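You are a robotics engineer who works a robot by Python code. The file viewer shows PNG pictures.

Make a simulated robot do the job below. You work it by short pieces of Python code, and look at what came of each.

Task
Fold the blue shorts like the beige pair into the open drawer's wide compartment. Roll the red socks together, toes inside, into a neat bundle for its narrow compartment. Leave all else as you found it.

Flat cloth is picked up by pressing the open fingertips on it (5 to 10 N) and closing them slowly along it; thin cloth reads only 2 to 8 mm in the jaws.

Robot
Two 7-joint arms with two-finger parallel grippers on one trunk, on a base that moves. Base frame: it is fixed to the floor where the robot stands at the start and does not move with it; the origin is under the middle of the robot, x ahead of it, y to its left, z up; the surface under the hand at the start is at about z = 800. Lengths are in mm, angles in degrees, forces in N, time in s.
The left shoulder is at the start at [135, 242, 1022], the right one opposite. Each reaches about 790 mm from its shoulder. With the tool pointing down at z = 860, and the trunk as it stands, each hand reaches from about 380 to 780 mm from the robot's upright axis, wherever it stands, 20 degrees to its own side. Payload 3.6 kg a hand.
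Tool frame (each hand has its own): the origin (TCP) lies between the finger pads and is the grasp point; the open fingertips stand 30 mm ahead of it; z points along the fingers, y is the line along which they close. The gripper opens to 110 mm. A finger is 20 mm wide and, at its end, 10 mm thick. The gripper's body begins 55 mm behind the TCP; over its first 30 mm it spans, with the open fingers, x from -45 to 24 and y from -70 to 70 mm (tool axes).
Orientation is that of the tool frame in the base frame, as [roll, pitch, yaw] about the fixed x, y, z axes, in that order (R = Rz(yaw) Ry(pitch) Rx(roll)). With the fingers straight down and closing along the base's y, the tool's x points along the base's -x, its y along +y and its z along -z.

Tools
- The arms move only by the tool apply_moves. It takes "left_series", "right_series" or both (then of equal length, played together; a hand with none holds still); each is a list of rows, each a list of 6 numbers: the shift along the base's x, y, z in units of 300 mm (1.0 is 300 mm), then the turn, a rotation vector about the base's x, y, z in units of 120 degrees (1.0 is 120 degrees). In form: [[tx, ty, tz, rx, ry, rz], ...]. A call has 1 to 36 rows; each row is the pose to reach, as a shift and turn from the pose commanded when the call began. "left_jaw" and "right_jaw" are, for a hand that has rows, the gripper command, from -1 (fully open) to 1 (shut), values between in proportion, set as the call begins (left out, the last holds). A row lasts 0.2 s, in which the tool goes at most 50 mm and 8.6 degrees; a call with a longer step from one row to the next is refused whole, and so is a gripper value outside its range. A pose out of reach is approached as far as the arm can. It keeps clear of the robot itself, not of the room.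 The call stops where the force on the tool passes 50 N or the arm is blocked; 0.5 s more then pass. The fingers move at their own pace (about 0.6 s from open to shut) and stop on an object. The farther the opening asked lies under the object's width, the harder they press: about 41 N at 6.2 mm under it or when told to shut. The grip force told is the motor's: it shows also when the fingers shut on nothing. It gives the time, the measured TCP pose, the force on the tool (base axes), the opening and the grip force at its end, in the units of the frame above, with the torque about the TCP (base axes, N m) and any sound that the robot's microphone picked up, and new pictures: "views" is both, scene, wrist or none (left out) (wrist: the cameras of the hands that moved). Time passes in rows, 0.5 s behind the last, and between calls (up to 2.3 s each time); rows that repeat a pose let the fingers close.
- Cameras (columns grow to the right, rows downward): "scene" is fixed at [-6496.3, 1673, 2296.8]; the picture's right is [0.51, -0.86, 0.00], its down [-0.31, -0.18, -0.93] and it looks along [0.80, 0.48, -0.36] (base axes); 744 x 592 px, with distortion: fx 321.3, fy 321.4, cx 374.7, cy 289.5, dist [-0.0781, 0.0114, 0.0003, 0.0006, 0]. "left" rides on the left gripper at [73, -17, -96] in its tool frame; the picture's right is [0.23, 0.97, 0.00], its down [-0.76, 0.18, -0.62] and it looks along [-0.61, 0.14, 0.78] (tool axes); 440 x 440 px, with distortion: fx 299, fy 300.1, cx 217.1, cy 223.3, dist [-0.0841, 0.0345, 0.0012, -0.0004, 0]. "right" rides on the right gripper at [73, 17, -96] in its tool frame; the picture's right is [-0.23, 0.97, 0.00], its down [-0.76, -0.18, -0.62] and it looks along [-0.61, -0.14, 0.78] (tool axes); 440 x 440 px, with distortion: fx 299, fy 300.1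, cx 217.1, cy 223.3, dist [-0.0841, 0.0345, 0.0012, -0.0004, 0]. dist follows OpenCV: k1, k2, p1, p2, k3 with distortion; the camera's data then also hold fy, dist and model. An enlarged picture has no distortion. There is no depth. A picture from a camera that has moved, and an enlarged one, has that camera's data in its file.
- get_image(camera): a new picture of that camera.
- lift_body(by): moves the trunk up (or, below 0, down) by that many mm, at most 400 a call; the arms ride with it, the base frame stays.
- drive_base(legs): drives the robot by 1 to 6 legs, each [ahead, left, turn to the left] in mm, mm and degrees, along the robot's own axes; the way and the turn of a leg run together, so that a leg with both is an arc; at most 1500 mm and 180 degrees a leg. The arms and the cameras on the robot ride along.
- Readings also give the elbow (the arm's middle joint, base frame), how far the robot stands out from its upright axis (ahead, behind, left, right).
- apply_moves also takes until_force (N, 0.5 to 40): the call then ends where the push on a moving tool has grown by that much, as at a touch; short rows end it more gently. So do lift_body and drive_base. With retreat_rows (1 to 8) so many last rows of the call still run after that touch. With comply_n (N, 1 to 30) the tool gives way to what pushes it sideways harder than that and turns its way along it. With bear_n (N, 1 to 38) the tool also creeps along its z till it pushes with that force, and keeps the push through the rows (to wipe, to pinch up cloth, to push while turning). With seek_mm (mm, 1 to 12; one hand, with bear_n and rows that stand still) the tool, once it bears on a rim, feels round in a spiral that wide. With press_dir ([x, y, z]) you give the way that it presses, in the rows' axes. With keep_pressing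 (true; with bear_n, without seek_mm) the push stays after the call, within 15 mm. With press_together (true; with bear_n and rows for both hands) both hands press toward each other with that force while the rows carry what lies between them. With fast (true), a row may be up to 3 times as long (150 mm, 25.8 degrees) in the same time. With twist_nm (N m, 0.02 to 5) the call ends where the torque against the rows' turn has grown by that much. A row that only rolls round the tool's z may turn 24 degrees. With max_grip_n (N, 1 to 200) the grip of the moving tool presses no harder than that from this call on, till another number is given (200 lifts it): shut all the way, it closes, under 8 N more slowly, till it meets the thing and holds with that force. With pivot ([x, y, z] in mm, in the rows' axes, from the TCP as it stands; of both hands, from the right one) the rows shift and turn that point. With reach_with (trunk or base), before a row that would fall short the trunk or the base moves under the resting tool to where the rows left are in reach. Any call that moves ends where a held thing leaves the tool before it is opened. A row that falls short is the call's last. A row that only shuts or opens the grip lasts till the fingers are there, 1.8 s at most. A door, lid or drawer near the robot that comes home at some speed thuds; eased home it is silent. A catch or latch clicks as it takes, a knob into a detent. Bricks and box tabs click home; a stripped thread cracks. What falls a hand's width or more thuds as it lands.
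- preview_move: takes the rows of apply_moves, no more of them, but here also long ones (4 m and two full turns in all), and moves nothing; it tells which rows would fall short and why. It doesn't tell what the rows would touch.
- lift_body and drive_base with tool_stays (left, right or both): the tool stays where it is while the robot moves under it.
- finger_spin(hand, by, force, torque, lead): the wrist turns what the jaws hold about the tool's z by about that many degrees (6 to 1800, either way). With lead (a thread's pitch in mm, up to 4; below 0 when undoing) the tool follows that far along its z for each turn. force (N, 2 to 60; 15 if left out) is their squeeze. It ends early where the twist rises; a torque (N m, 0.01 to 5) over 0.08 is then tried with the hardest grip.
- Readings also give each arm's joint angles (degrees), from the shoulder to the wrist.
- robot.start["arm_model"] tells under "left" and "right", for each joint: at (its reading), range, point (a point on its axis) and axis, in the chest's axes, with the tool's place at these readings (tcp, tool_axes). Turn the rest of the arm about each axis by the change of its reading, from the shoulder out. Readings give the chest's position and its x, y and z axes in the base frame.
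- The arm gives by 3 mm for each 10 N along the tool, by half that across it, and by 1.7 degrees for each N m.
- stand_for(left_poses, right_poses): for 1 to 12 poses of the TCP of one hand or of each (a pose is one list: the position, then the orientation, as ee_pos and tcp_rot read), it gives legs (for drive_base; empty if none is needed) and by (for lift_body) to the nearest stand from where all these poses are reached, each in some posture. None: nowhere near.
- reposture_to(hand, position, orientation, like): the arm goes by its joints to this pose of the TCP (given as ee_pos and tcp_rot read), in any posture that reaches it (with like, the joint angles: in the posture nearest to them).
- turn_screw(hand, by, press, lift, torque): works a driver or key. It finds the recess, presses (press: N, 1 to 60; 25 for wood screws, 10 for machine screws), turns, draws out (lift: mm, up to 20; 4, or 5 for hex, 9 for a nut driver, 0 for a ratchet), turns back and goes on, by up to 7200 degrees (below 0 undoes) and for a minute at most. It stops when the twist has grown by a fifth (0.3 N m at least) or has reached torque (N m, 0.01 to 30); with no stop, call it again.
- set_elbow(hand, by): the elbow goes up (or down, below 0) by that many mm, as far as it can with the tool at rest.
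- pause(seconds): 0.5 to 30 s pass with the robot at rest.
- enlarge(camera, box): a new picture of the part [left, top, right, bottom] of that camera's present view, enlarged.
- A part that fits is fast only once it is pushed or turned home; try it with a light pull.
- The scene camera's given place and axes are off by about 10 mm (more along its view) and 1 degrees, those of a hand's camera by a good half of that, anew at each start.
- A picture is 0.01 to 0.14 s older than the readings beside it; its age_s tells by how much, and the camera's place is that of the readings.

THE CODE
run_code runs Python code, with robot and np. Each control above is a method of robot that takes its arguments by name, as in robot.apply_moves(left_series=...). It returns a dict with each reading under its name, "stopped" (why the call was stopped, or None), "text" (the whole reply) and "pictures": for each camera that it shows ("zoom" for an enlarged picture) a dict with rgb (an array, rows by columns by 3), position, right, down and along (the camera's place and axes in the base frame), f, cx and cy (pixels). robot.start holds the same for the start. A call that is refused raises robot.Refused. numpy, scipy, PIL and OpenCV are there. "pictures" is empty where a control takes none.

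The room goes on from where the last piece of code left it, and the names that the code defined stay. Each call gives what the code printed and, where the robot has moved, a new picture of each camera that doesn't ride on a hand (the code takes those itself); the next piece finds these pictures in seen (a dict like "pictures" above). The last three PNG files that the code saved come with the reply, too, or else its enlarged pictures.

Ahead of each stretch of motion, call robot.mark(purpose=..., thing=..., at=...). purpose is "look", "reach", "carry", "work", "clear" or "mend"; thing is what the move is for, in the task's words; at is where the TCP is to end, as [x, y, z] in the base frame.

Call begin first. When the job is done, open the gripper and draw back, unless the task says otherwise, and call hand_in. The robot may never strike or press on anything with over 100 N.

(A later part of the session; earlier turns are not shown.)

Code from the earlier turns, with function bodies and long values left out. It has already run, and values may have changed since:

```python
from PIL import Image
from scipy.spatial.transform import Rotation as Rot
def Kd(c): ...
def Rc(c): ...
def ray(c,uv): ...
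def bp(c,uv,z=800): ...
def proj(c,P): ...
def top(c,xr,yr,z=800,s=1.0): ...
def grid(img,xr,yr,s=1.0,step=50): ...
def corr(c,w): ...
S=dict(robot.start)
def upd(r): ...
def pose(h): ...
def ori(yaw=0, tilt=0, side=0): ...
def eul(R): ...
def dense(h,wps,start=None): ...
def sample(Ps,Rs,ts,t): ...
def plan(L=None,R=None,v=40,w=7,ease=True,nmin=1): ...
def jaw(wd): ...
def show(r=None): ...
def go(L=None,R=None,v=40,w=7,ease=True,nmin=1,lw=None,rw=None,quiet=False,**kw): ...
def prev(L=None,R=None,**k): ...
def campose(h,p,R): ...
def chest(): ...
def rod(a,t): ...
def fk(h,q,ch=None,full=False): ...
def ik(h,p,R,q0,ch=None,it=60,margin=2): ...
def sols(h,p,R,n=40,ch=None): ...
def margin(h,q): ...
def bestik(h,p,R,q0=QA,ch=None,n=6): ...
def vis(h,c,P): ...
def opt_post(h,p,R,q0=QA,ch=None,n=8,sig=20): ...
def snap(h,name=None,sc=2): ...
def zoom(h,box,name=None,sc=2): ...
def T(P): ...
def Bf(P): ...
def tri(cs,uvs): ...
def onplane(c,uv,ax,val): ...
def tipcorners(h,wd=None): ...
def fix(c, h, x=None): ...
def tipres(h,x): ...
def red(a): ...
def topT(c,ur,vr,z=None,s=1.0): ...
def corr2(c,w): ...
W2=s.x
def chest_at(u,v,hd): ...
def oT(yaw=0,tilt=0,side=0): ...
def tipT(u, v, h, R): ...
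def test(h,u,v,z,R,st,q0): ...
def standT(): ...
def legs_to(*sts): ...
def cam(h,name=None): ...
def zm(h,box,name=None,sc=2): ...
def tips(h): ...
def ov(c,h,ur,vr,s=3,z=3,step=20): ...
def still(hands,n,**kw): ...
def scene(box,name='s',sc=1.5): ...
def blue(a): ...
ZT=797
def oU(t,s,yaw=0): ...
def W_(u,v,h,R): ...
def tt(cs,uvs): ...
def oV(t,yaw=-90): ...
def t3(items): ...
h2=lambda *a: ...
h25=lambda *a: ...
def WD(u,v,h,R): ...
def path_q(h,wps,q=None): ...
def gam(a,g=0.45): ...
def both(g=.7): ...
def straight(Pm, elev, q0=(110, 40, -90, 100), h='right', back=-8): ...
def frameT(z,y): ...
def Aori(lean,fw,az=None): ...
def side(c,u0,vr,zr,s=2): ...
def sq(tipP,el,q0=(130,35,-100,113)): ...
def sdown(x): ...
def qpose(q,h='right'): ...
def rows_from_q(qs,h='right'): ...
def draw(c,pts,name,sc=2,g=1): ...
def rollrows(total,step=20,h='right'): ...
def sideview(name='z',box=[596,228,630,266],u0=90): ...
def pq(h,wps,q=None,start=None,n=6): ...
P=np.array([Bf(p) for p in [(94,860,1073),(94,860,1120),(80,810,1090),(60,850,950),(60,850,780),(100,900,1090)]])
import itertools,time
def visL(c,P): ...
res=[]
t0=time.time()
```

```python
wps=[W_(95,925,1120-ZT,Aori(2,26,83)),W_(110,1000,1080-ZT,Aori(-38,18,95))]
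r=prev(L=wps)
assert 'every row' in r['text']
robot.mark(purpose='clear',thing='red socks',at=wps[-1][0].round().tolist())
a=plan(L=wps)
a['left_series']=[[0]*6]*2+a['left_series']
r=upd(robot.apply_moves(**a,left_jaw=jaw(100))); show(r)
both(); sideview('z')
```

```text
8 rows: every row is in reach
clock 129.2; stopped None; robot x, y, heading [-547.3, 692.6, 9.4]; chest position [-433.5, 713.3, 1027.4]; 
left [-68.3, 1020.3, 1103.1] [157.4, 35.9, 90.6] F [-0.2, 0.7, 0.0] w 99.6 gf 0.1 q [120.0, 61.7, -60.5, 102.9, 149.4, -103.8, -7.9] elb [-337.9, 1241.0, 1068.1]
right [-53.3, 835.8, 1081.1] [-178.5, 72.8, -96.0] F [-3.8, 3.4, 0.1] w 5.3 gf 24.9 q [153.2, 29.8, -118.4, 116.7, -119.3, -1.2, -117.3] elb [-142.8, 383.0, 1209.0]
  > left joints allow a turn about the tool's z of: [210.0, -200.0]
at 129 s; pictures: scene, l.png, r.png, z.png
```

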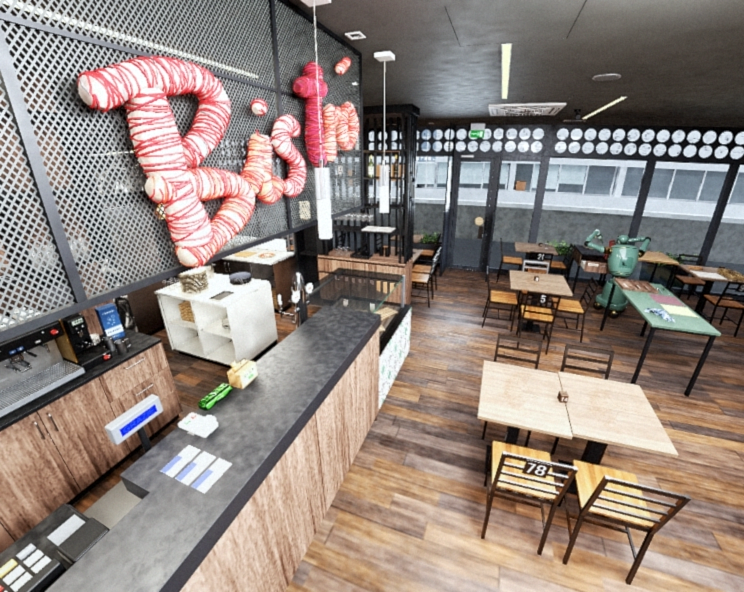

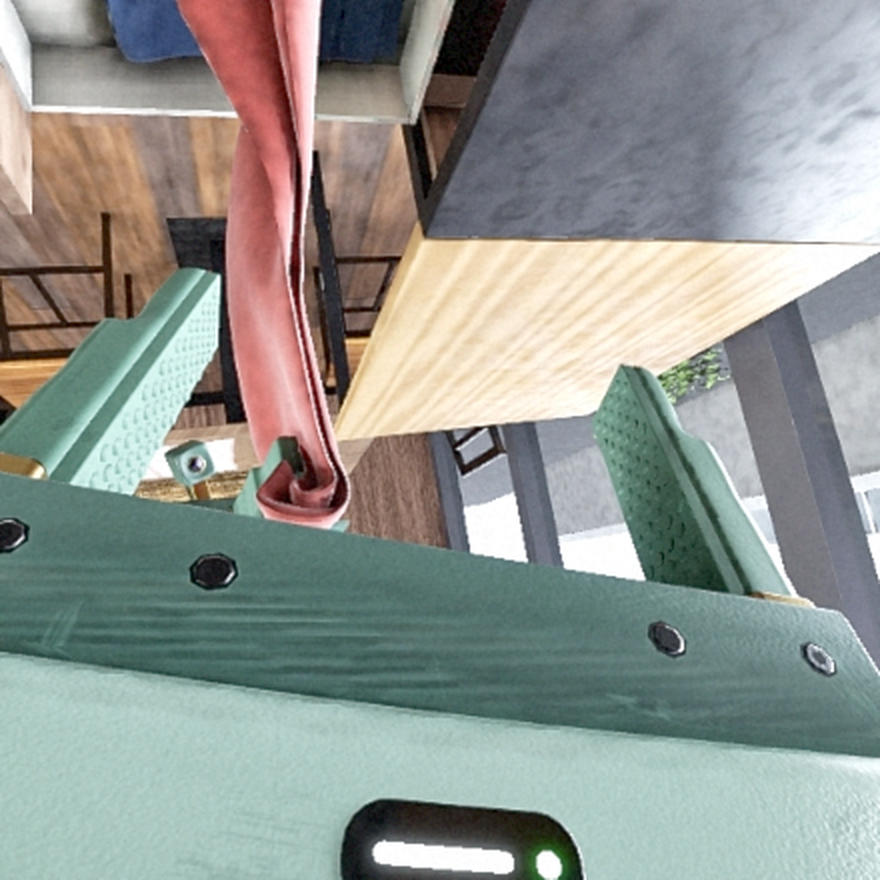

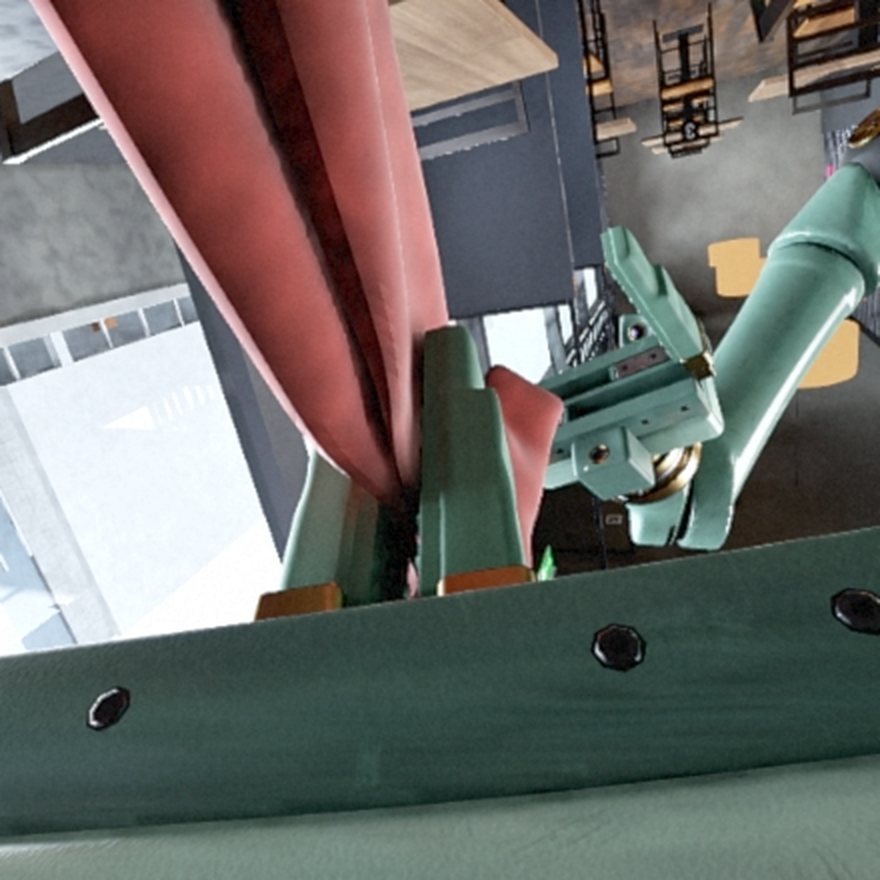

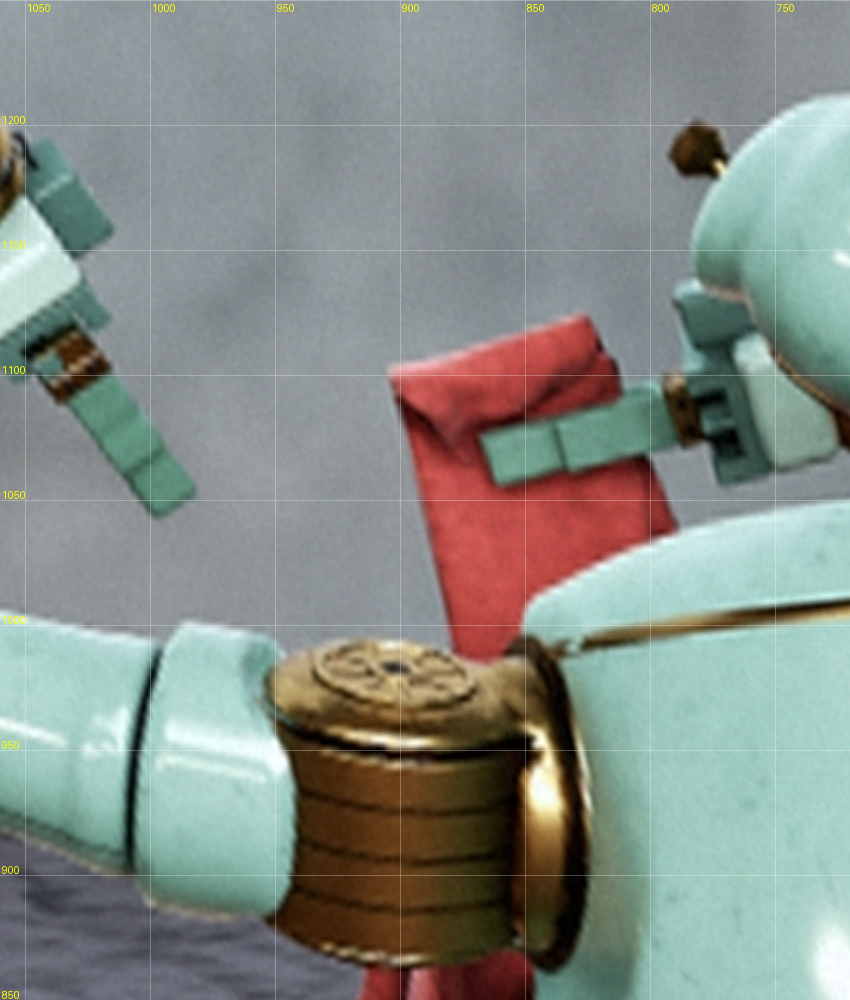

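```python
def endview(name='e',box=[40,80,260,300],g=.8):
    c=robot.enlarge(camera='left',box=box)['pictures']['zoom']
    im=Image.fromarray(gam(c['rgb'],g)).rotate(180); im.resize((880,int(880*im.height/im.width)),Image.LANCZOS).save(name+'.png'); return fix(c,'left')
c=endview('e',[90,170,210,290])
c=endview('e2',[0,0,290,290])
print(T(np.array(c['right'])+0)-T(np.zeros(3)), T(np.array(c['down']))-T(np.zeros(3)))
```

```text
[0.95033438 0.26527149 0.16277471] [-0.10421764 -0.2215764   0.96955793]
at 129 s; pictures: e.png, e2.png
```

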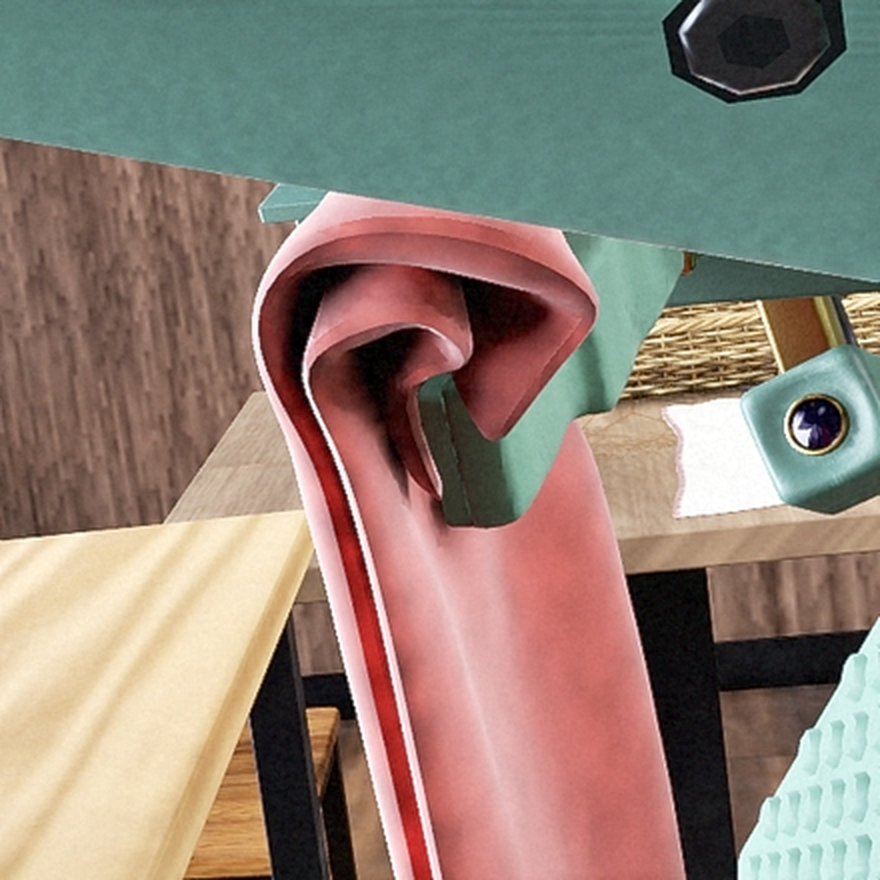

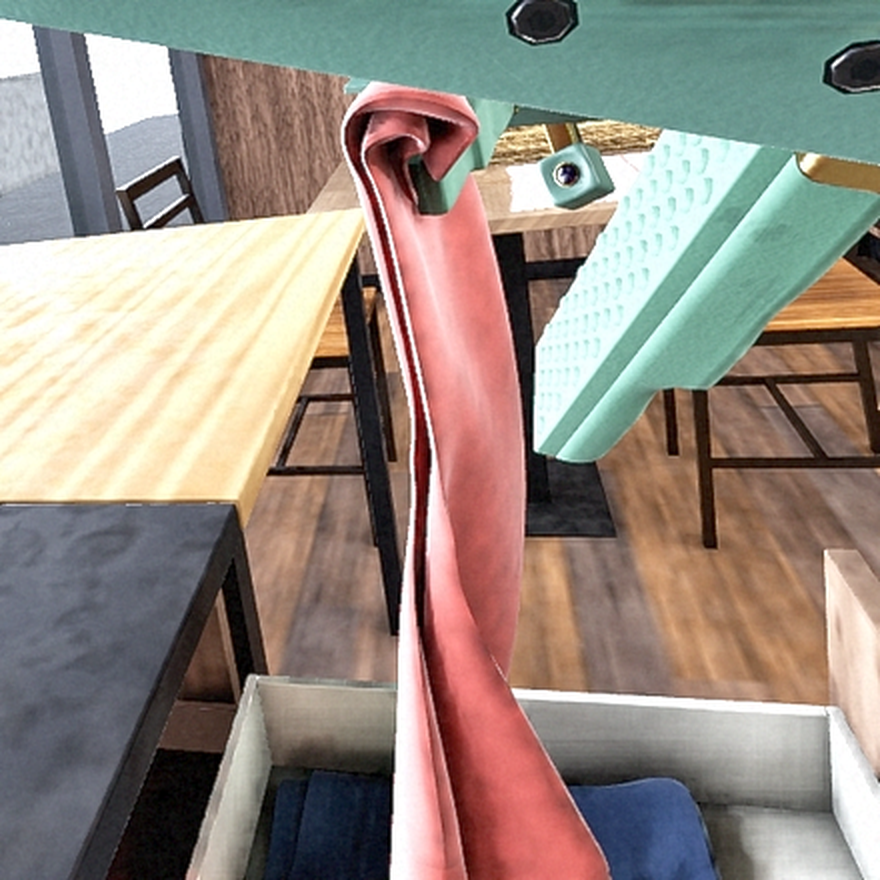

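```python
def twirl(total,step=20,**kw):
    p,R=pose('right'); z=R.apply([0,0,1]); n=int(np.ceil(abs(total)/step*1.15))
    s=np.arange(1,n+1)/n; s=0.7*s+0.3*(3*s*s-2*s**3)
    rows=[np.r_[0,0,0,z*a*total/120].round(6).tolist() for a in s]
    return rows
rows=twirl(190,18)
r=robot.preview_move(right_series=rows); print(r['text'])
assert 'every row' in r['text']
robot.mark(purpose='work',thing='red socks',at=pose('right')[0].round().tolist())
r=upd(robot.apply_moves(right_series=rows)); show(r); print(tips('right'))
c=endview('e2',[0,0,290,290]); b=cam('right'); Image.fromarray(gam(b['rgb'],.7)).resize((880,880),Image.LANCZOS).save('r.png'); sideview('z')
```

```text
every row is in reach
clock 132.1; stopped None; robot x, y, heading [-547.3, 692.6, 9.4]; chest position [-433.7, 713.5, 1027.6]; 
left [-68.4, 1020.7, 1103.0] [157.4, 35.8, 90.7] F [-0.5, 0.6, 0.0] w 99.6 gf 0.0 q [120.0, 61.7, -60.6, 102.9, 149.3, -103.9, -7.9] elb [-337.9, 1241.0, 1068.1]
right [-52.7, 836.2, 1080.7] [-151.6, -70.3, 52.7] F [-3.9, 3.6, 0.1] w 5.0 gf 23.2 q [159.0, 26.5, -125.4, 116.4, -92.3, -8.7, 52.9] elb [-159.1, 395.1, 1232.9]
  > right joints allow a turn about the tool's z of: [310.0, -290.0]
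[ 94.37909174 860.83898473 274.80423911]
at 133 s; pictures: scene, e2.png, r.png, z.png
```

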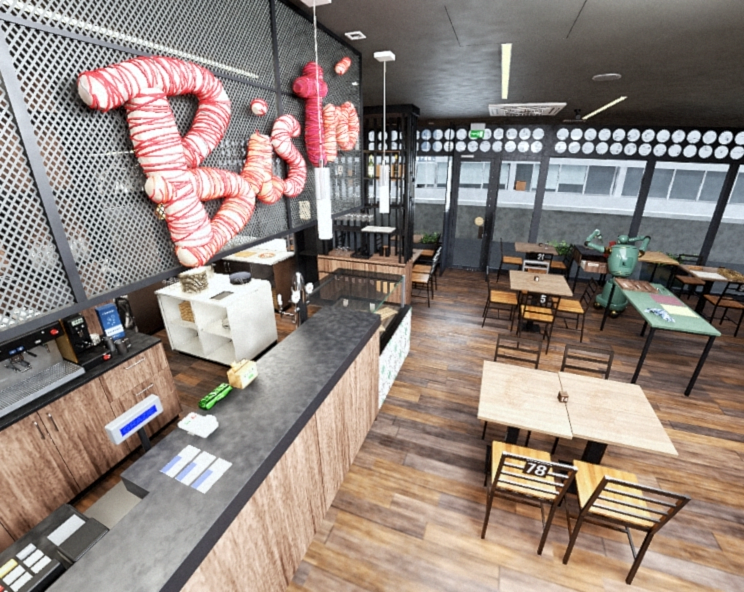

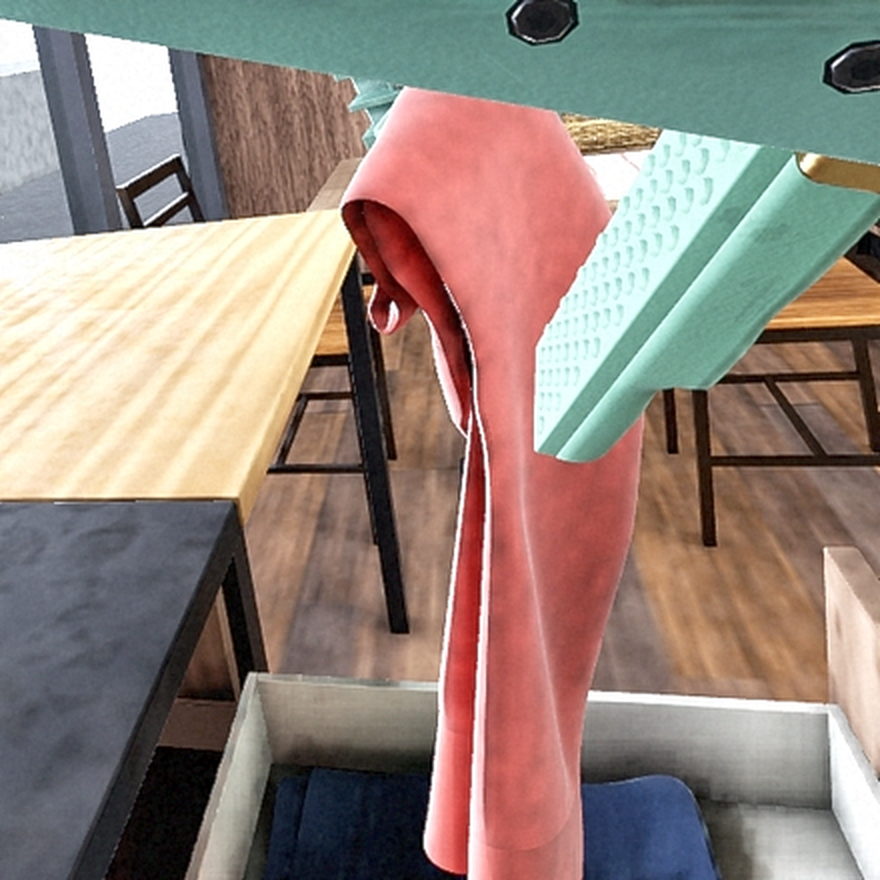

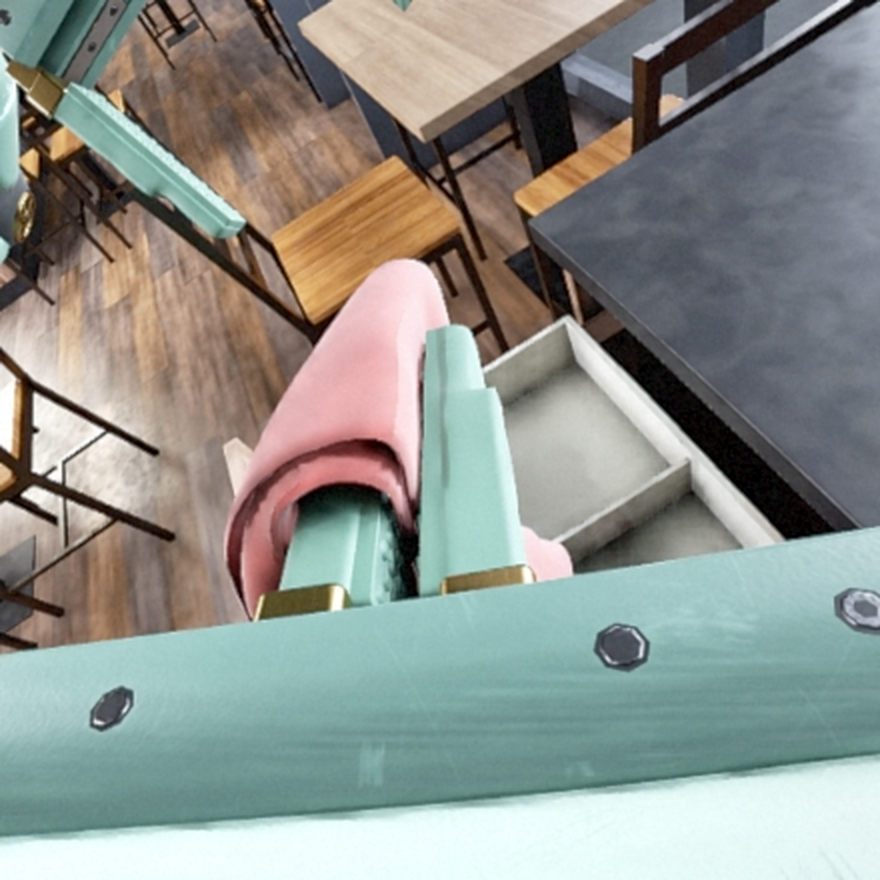

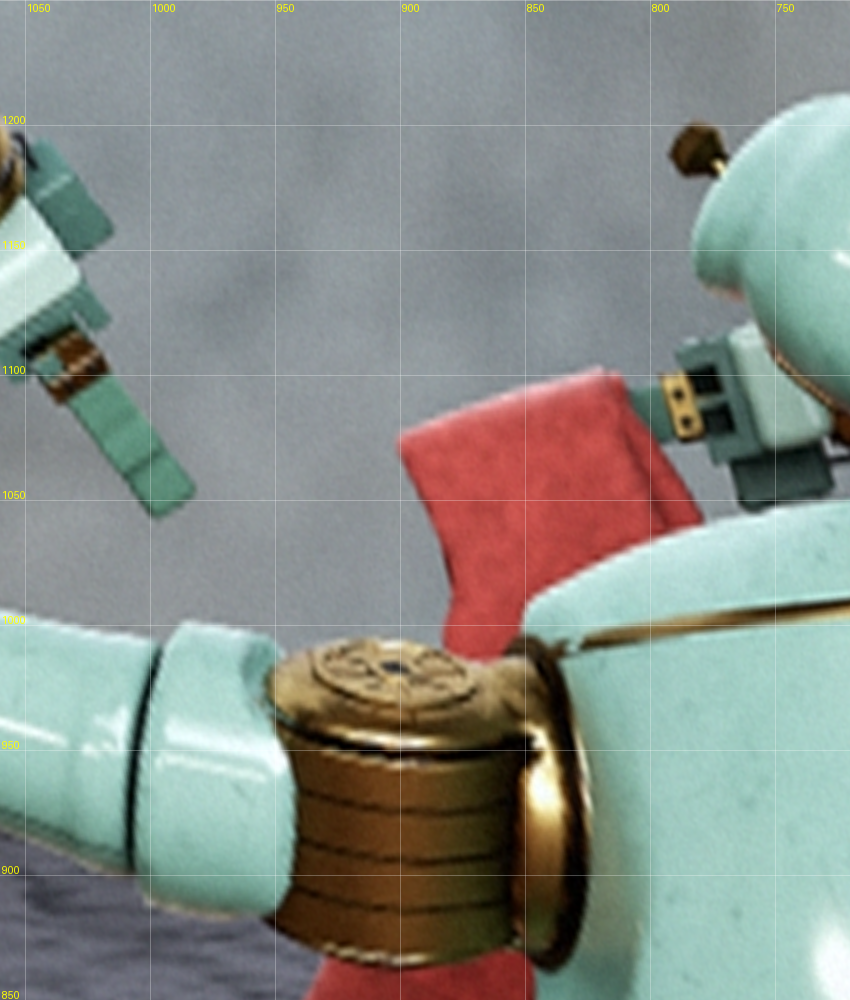

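```python
q=np.array(S['right_joint angles'])
p,R=pose('right'); z=R.apply([0,0,1])
def simroll(q,rows,p,R):
    out=[]
    for r in rows:
        q,e=ik('right',p+np.array(r[:3])*300,Rot.from_rotvec(np.radians(np.array(r[3:])*120))*R,q,it=30); out.append(np.r_[q,e])
    return np.array(out)
print(simroll(q,rollrows(360,20),p,R).round())
for tot in [300,320,340,360,380]:
    print(tot,robot.preview_move(right_series=rollrows(tot,20))['text'][:260])
f=fk('right',q,full=True); fa=f[3][4]*-1; print('forearm',T(fa).round(2),'tool',T(z).round(2))
c=cam('left'); 
c2=endview('e2',[40,0,240,200])
sideview('z',[596,240,630,278])
c=scene([596,236,636,280],'s',1.5)
```

```text
[[ 159.   27. -125.  116.  -91.   -8.   72.    0.]
 [ 158.   27. -124.  116.  -92.   -8.   91.    0.]
 [ 158.   27. -124.  116.  -92.   -7.  111.    0.]
 [ 158.   27. -124.  116.  -92.   -7.  131.    0.]
 [ 158.   27. -124.  116.  -92.   -7.  151.    0.]
 [ 158.   27. -125.  116.  -90.   -8.  170.    1.]
 [ 149.   31. -114.  116.  -79.    3.  168.    0.]
 [ 151.   31. -116.  116.  -60.    2.  170.    0.]
 [ 151.   30. -117.  116.  -39.    1.  170.    0.]
 [ 152.   30. -117.  116.  -18.    1.  170.    0.]
 [ 152.   30. -117.  116.    2.    1.  170.    0.]
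 [ 152.   30. -118.  116.   22.    1.  170.    0.]
 [ 153.   30. -118.  116.   42.    1.  170.    0.]
 [ 153.   29. -119.  116.   62.    2.  170.    0.]
 [ 156.   28. -122.  116.   82.    5.  170.    0.]
 [ 149.   31. -114.  116.  103.   -3.  170.    0.]
 [ 151.   31. -116.  116.  122.   -2.  170.    0.]
 [ 152.   30. -117.  116.  142.   -1.  170.    0.]]
300 right hand would fall short: row 7 (row 7: joint 7 at its end (1 is at the shoulder); short by 0.0 mm and 18.0 degrees; another posture of the arm reaches the last pose; with reach_with the robot looks for a place from which the rows are in reach)
320 right hand would fall short: row 7 (row 7: joint 7 at its end (1 is at the shoulder); short by 0.0 mm and 18.0 degrees; another posture of the arm reaches the last pose; with reach_with the robot looks for a place from which the rows are in reach)
340 right hand would fall short: row 7 (row 7: joint 7 at its end (1 is at the shoulder); short by 0.0 mm and 18.0 degrees; another posture of the arm reaches the last pose; with reach_with the robot looks for a place from which the rows are in reach)
360 right hand would fall short: row 7 (row 7: joint 7 at its end (1 is at the shoulder); short by 0.0 mm and 18.0 degrees; another posture of the arm reaches the last pose; with reach_with the robot looks for a place from which the rows are in reach)
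380 right hand would fall short: row 7 (row 7: joint 7 at its end (1 is at the shoulder); short by 0.0 mm and 18.0 degrees; another posture of the arm reaches the last pose; with reach_with the robot looks for a place from which the rows are in reach)
forearm [-0.35 -0.85  0.39] tool [ 0.28  0.91 -0.3 ]
at 133 s; pictures: scene, e2.png, z.png, s.png
```

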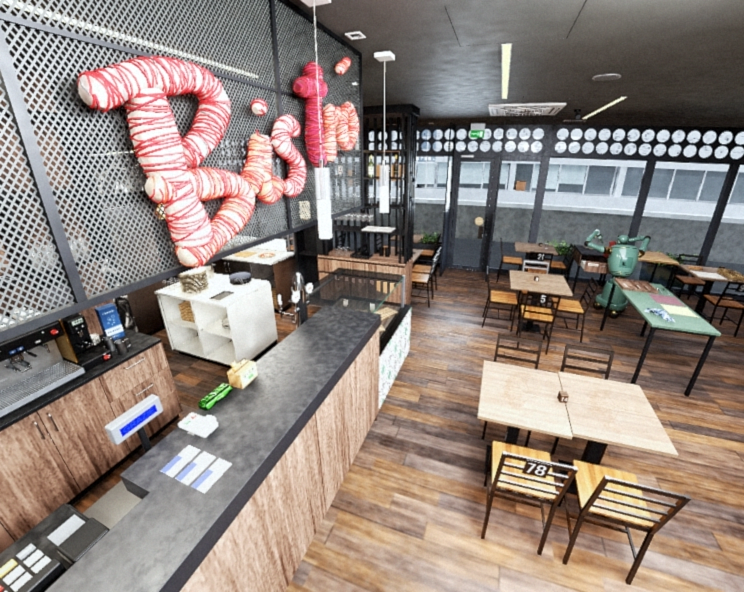

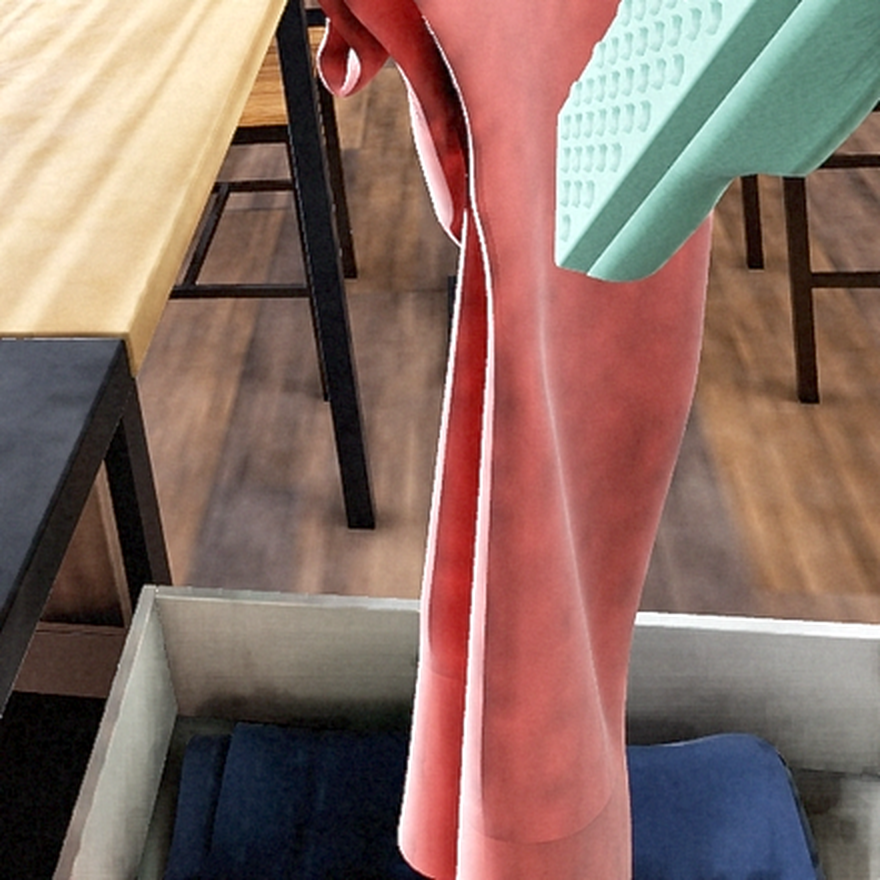

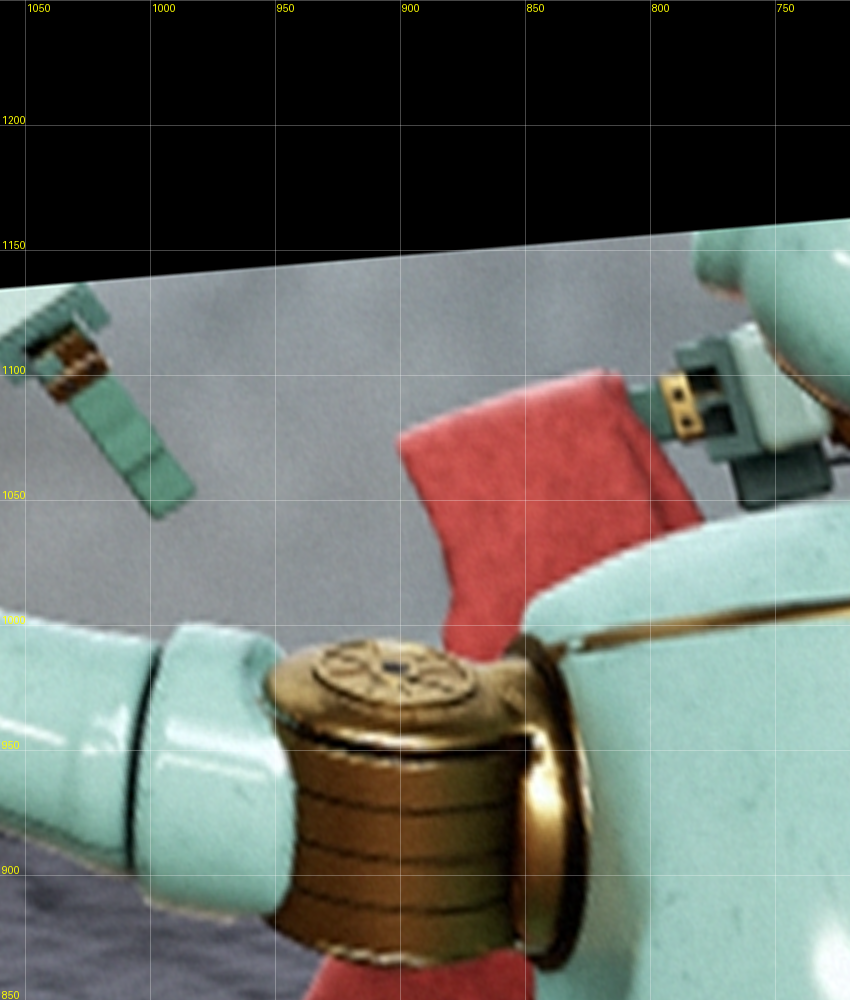

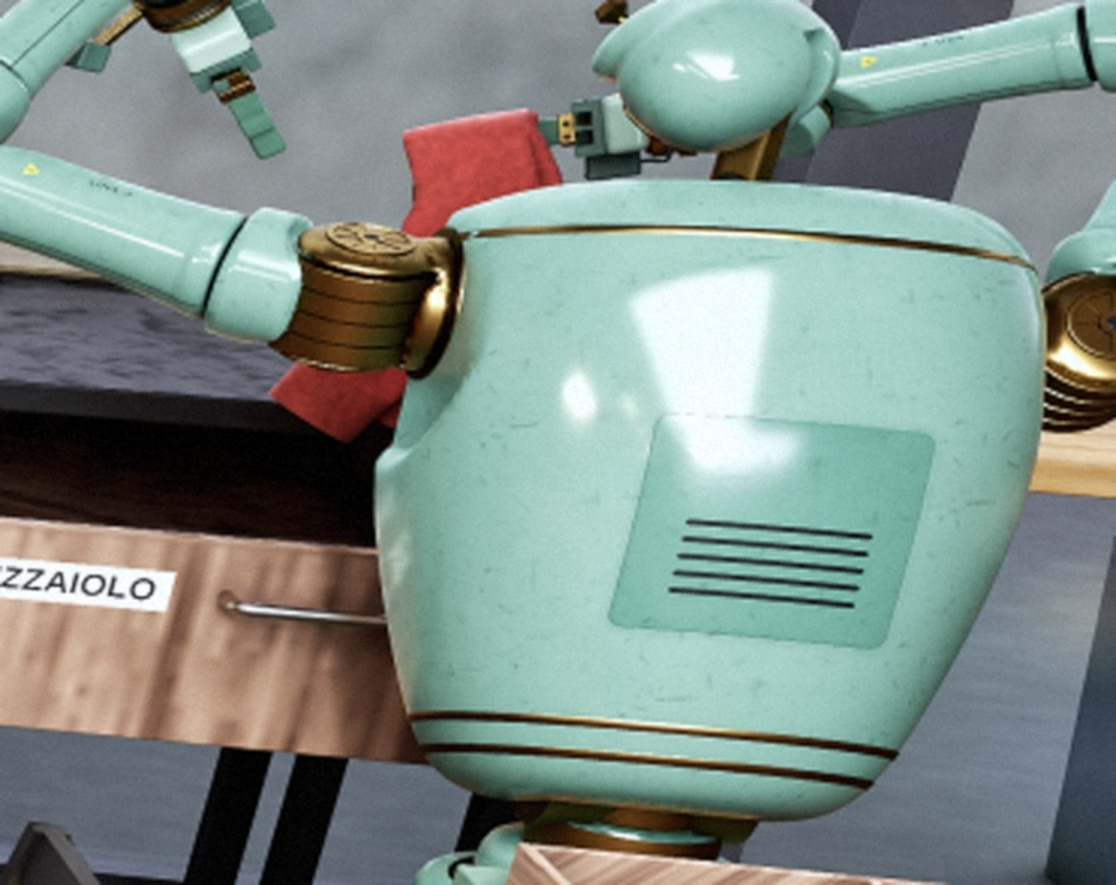

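```python
def sv(name='z',vr=(720,1060),zr=(760,1160),box=[596,238,634,278],u0=80):
    c=corr2(robot.enlarge(camera='scene',box=box)['pictures']['zoom'],W2)
    grid(side(c,u0,vr,zr,2.5),zr,vr,2.5,50).save(name+'.png')
def wind(total,el,tipP=None,az=None):
    p0,R0=pose('right'); z0=R0.apply([0,0,1]); t0=p0+30*z0
    tp=T(t0) if tipP is None else np.array(tipP,float)
    x=sq(tp,el,q0=S['right_joint angles'][:4]); z1=fk('right',np.r_[x,0,0,0])[1][:,2]
    if az is not None: z1=Bf([np.cos(np.radians(az))*np.cos(np.radians(el)),np.sin(np.radians(az))*np.cos(np.radians(el)),np.sin(np.radians(el))])
    ax=np.cross(z0,z1); an=np.arctan2(np.linalg.norm(ax),z0@z1); ax=ax/max(1e-9,np.linalg.norm(ax))
    n=int(np.ceil(np.hypot(total,np.degrees(an))/8.3*1.1)); s=np.arange(1,n+1)/n; s=0.82*s+0.18*(3*s*s-2*s**3)
    rows=[]
    for a in s:
        D=Rot.from_rotvec(ax*an*a)*Rot.from_rotvec(z0*np.radians(total)*a); R=D*R0
        p=t0+(Bf(tp)-t0)*a-30*R.apply([0,0,1])
        rows.append(np.r_[(p-p0)/300,np.degrees(D.as_rotvec())/120].round(6).tolist())
    print('straight q',x.round(),'axis',T(z1).round(2),'rows',n,'elb',T(fk('right',np.r_[x,0,0,0],full=True)[2][3]).round())
    return rows,p
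rows,pe=wind(110,-6)
p,R=pose('right'); print(simroll(np.array(S['right_joint angles']),rows,p,R)[[3,7,-1]].round())
r=robot.preview_move(right_series=rows); print(r['text'])
assert 'every row' in r['text']
robot.mark(purpose='work',thing='red socks',at=pe.round().tolist())
r=upd(robot.apply_moves(right_series=rows)); show(r); print(tips('right'))
def look3():
    endview('e2',[0,0,290,290]); b=cam('right'); Image.fromarray(gam(b['rgb'],.7)).resize((880,880),Image.LANCZOS).save('r.png'); sv('z')
look3()
```

```text
straight q [ 131.   36. -101.  117.] axis [ 0.21  0.97 -0.1 ] rows 15 elb [ -40.  372. 1116.]
[[ 154.   29. -122.  117.  -86.   -8.   70.    0.]
 [ 145.   33. -114.  117.  -81.   -4.   89.    0.]
 [ 131.   36. -101.  117.  -63.    0.  110.    0.]]
every row is in reach
clock 136.6; stopped None; robot x, y, heading [-547.3, 692.6, 9.4]; chest position [-434.1, 713.5, 1028.4]; 
left [-68.3, 1020.5, 1103.0] [157.4, 35.8, 90.7] F [-0.4, 0.9, 0.1] w 99.6 gf 0.0 q [119.8, 61.7, -60.6, 103.0, 149.2, -103.8, -8.0] elb [-339.0, 1241.1, 1069.1]
right [-50.9, 834.0, 1075.2] [-97.3, 30.2, -6.5] F [-3.7, 4.1, -0.1] w 4.8 gf 23.5 q [131.6, 36.5, -102.1, 117.0, -59.0, -0.2, 106.6] elb [-101.8, 359.9, 1119.9]
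  > right joints allow a turn about the tool's z of: [280.0, -360.0]
[ 93.80665999 860.09574823 274.90543782]
at 138 s; pictures: scene, e2.png, r.png, z.png
```

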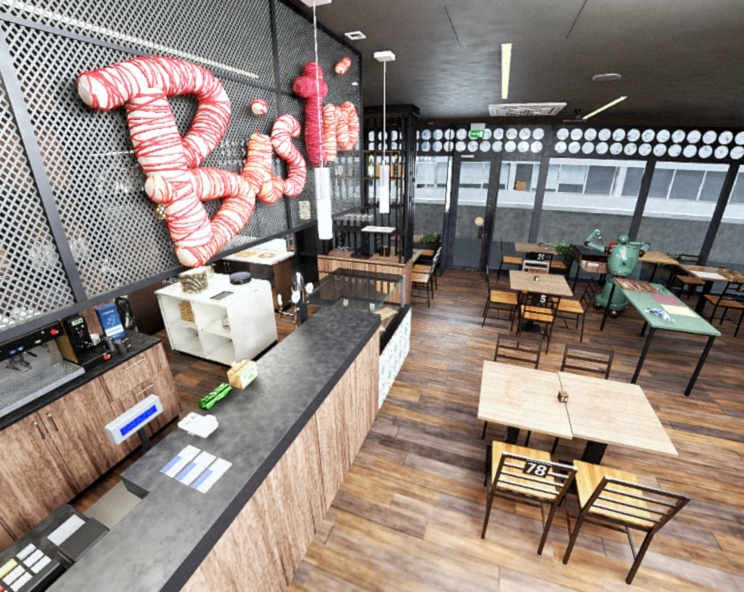

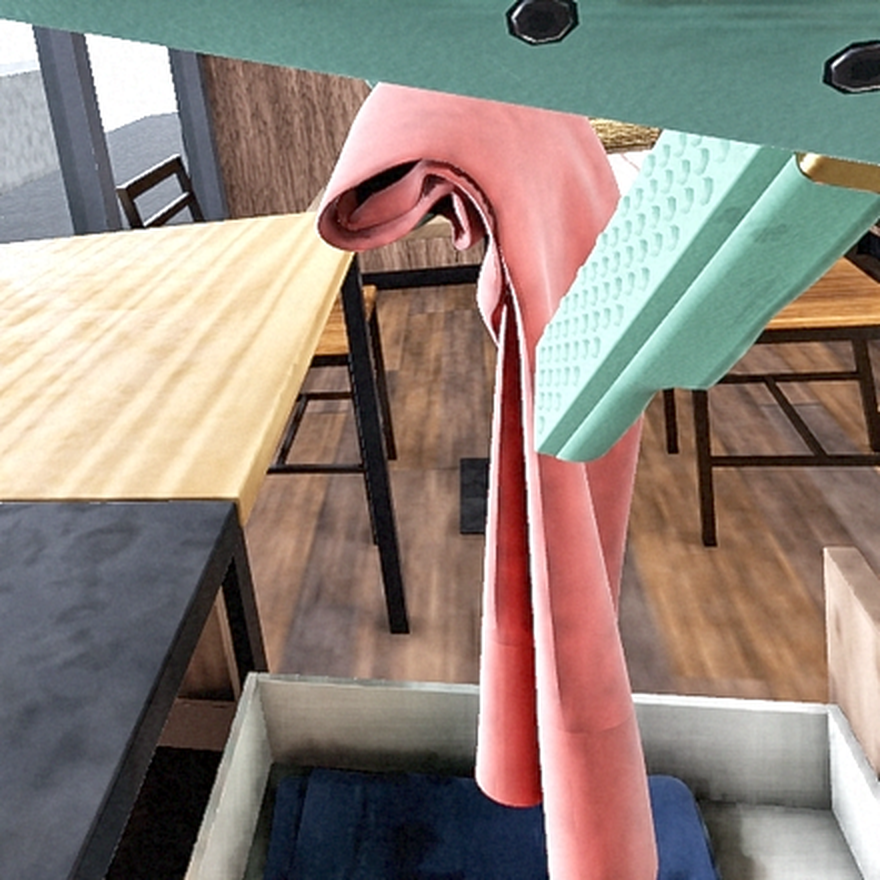

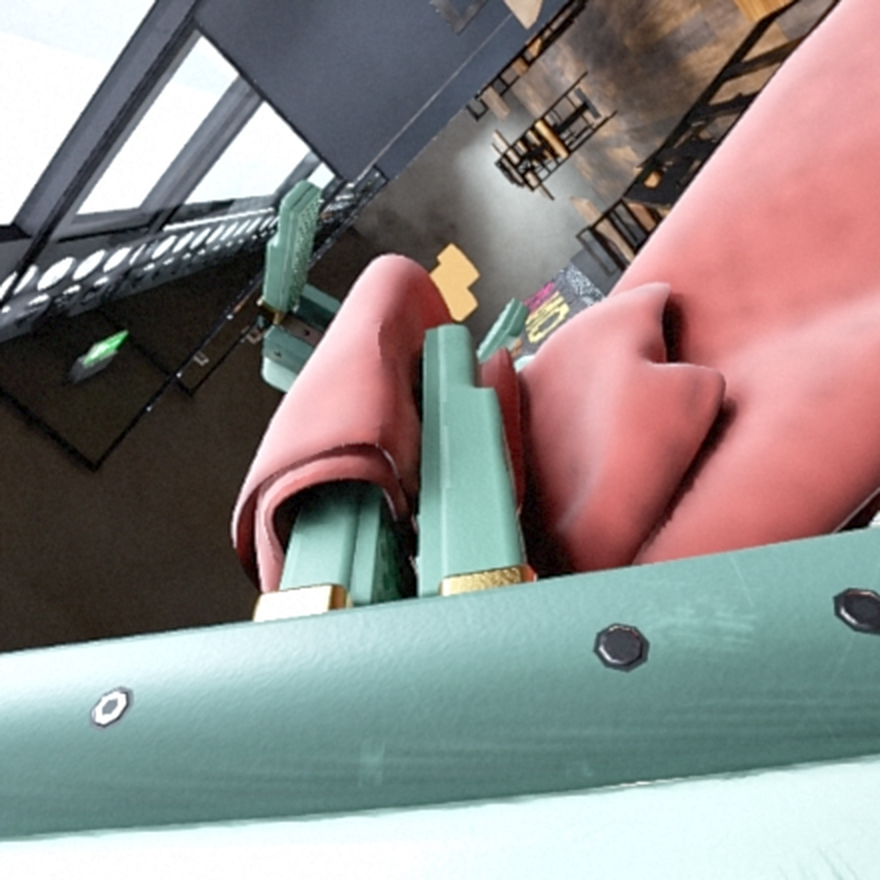

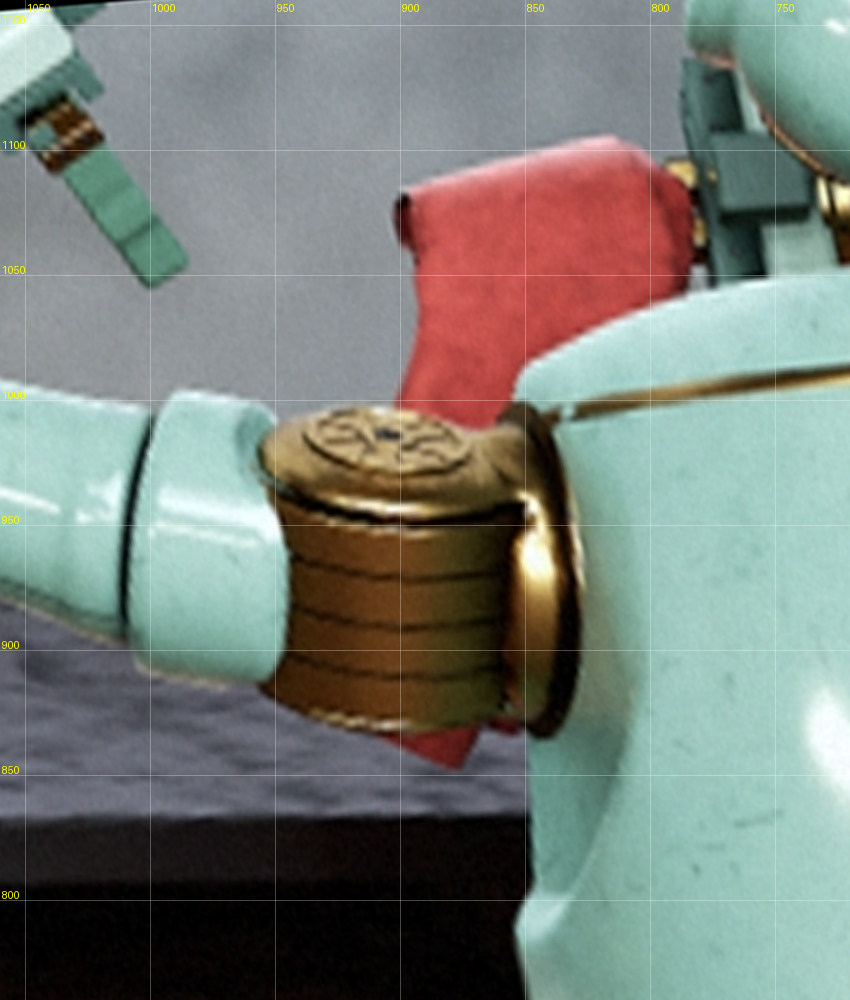

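```python
tp=tips('right')+[0,0,ZT]
for el in [5,10,15,20,25,30,35]:
    x=sq(tp,el,q0=S['right_joint angles'][:4]); f=fk('right',np.r_[x,0,0,0],full=True)
    print(el,x.round(),T(f[1][:,2]).round(2),'elb',T(f[2][3]).round(),'wr',T(f[2][5]).round(), 'tip',T(f[0]+30*f[1][:,2]).round())
endview('e',[90,170,220,290])
endview('e2',[40,0,240,200])
```

```text
5 [109.  37. -84. 117.] [0.18 0.98 0.09] elb [ -26.  368. 1026.] wr [  55.  645. 1053.] tip [  94.  860. 1072.]
10 [100.  36. -77. 117.] [0.18 0.97 0.17] elb [-25. 373. 985.] wr [  55.  647. 1034.] tip [  94.  860. 1072.]
15 [ 90.  34. -70. 117.] [0.18 0.95 0.26] elb [-28. 383. 945.] wr [  53.  652. 1015.] tip [  94.  860. 1072.]
20 [ 82.  31. -64. 117.] [0.2  0.92 0.34] elb [-35. 397. 906.] wr [ 50. 658. 997.] tip [  94.  860. 1072.]
25 [ 74.  27. -58. 117.] [0.22 0.88 0.42] elb [-46. 415. 868.] wr [ 45. 667. 979.] tip [  94.  860. 1072.]
30 [ 66.  22. -53. 117.] [0.25 0.83 0.5 ] elb [-61. 440. 831.] wr [ 38. 678. 962.] tip [  94.  860. 1072.]
35 [ 58.  16. -48. 117.] [0.3  0.76 0.57] elb [-83. 471. 797.] wr [ 28. 693. 946.] tip [  94.  860. 1072.]
at 138 s; pictures: e.png, e2.png
```

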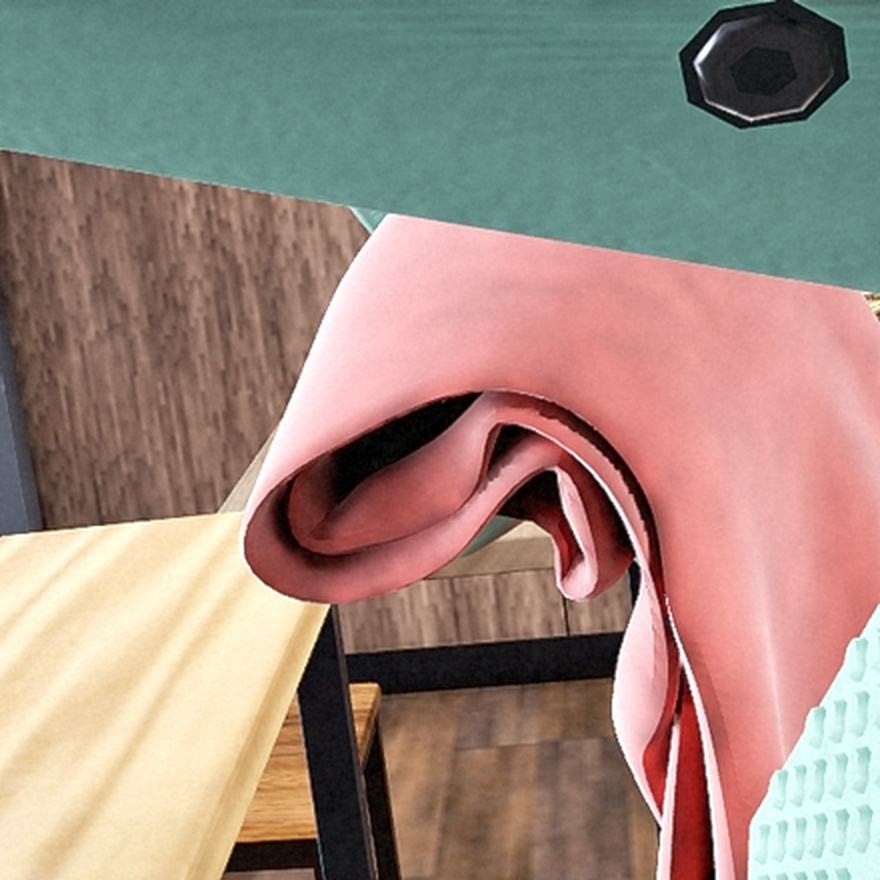

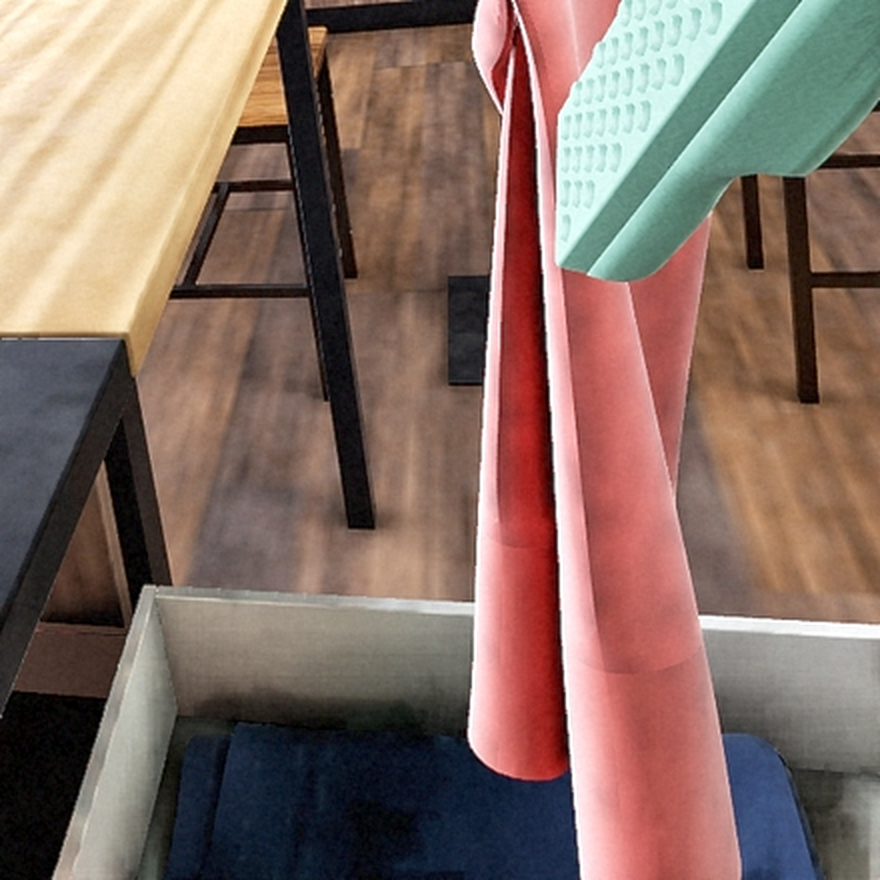

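```python
rows,pe=wind(70,20)
p,R=pose('right'); print(simroll(np.array(S['right_joint angles']),rows,p,R)[[3,7,-1]].round())
r=robot.preview_move(right_series=rows); print(r['text'])
assert 'every row' in r['text']
robot.mark(purpose='work',thing='red socks',at=pe.round().tolist())
r=upd(robot.apply_moves(right_series=rows)); show(r); print(tips('right'))
look3()
```

```text
straight q [ 82.  31. -64. 117.] axis [0.2  0.92 0.34] rows 10 elb [-35. 397. 906.]
[[116.  38. -92. 118. -50.  -6. 117.   0.]
 [ 92.  35. -72. 118. -47.  -4. 127.   0.]
 [ 82.  31. -64. 117. -46.  -0. 130.   0.]]
every row is in reach
clock 140.3; stopped None; robot x, y, heading [-547.3, 692.6, 9.4]; chest position [-433.7, 713.5, 1028.3]; 
left [-68.0, 1020.5, 1102.8] [157.4, 35.8, 90.7] F [-0.6, 0.8, -0.1] w 99.6 gf 0.1 q [119.8, 61.7, -60.6, 103.0, 149.2, -103.8, -8.0] elb [-339.0, 1241.1, 1069.1]
right [-49.6, 836.1, 1061.3] [26.3, 67.3, 115.5] F [-5.0, 5.3, 0.0] w 4.8 gf 22.7 q [81.4, 30.6, -63.3, 116.8, -41.1, 0.0, 124.9] elb [-99.9, 386.1, 904.1]
  > right joints allow a turn about the tool's z of: [250.0, -360.0]
[ 95.01484099 860.33370105 274.67878591]
at 142 s; pictures: scene, e2.png, r.png, z.png
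```

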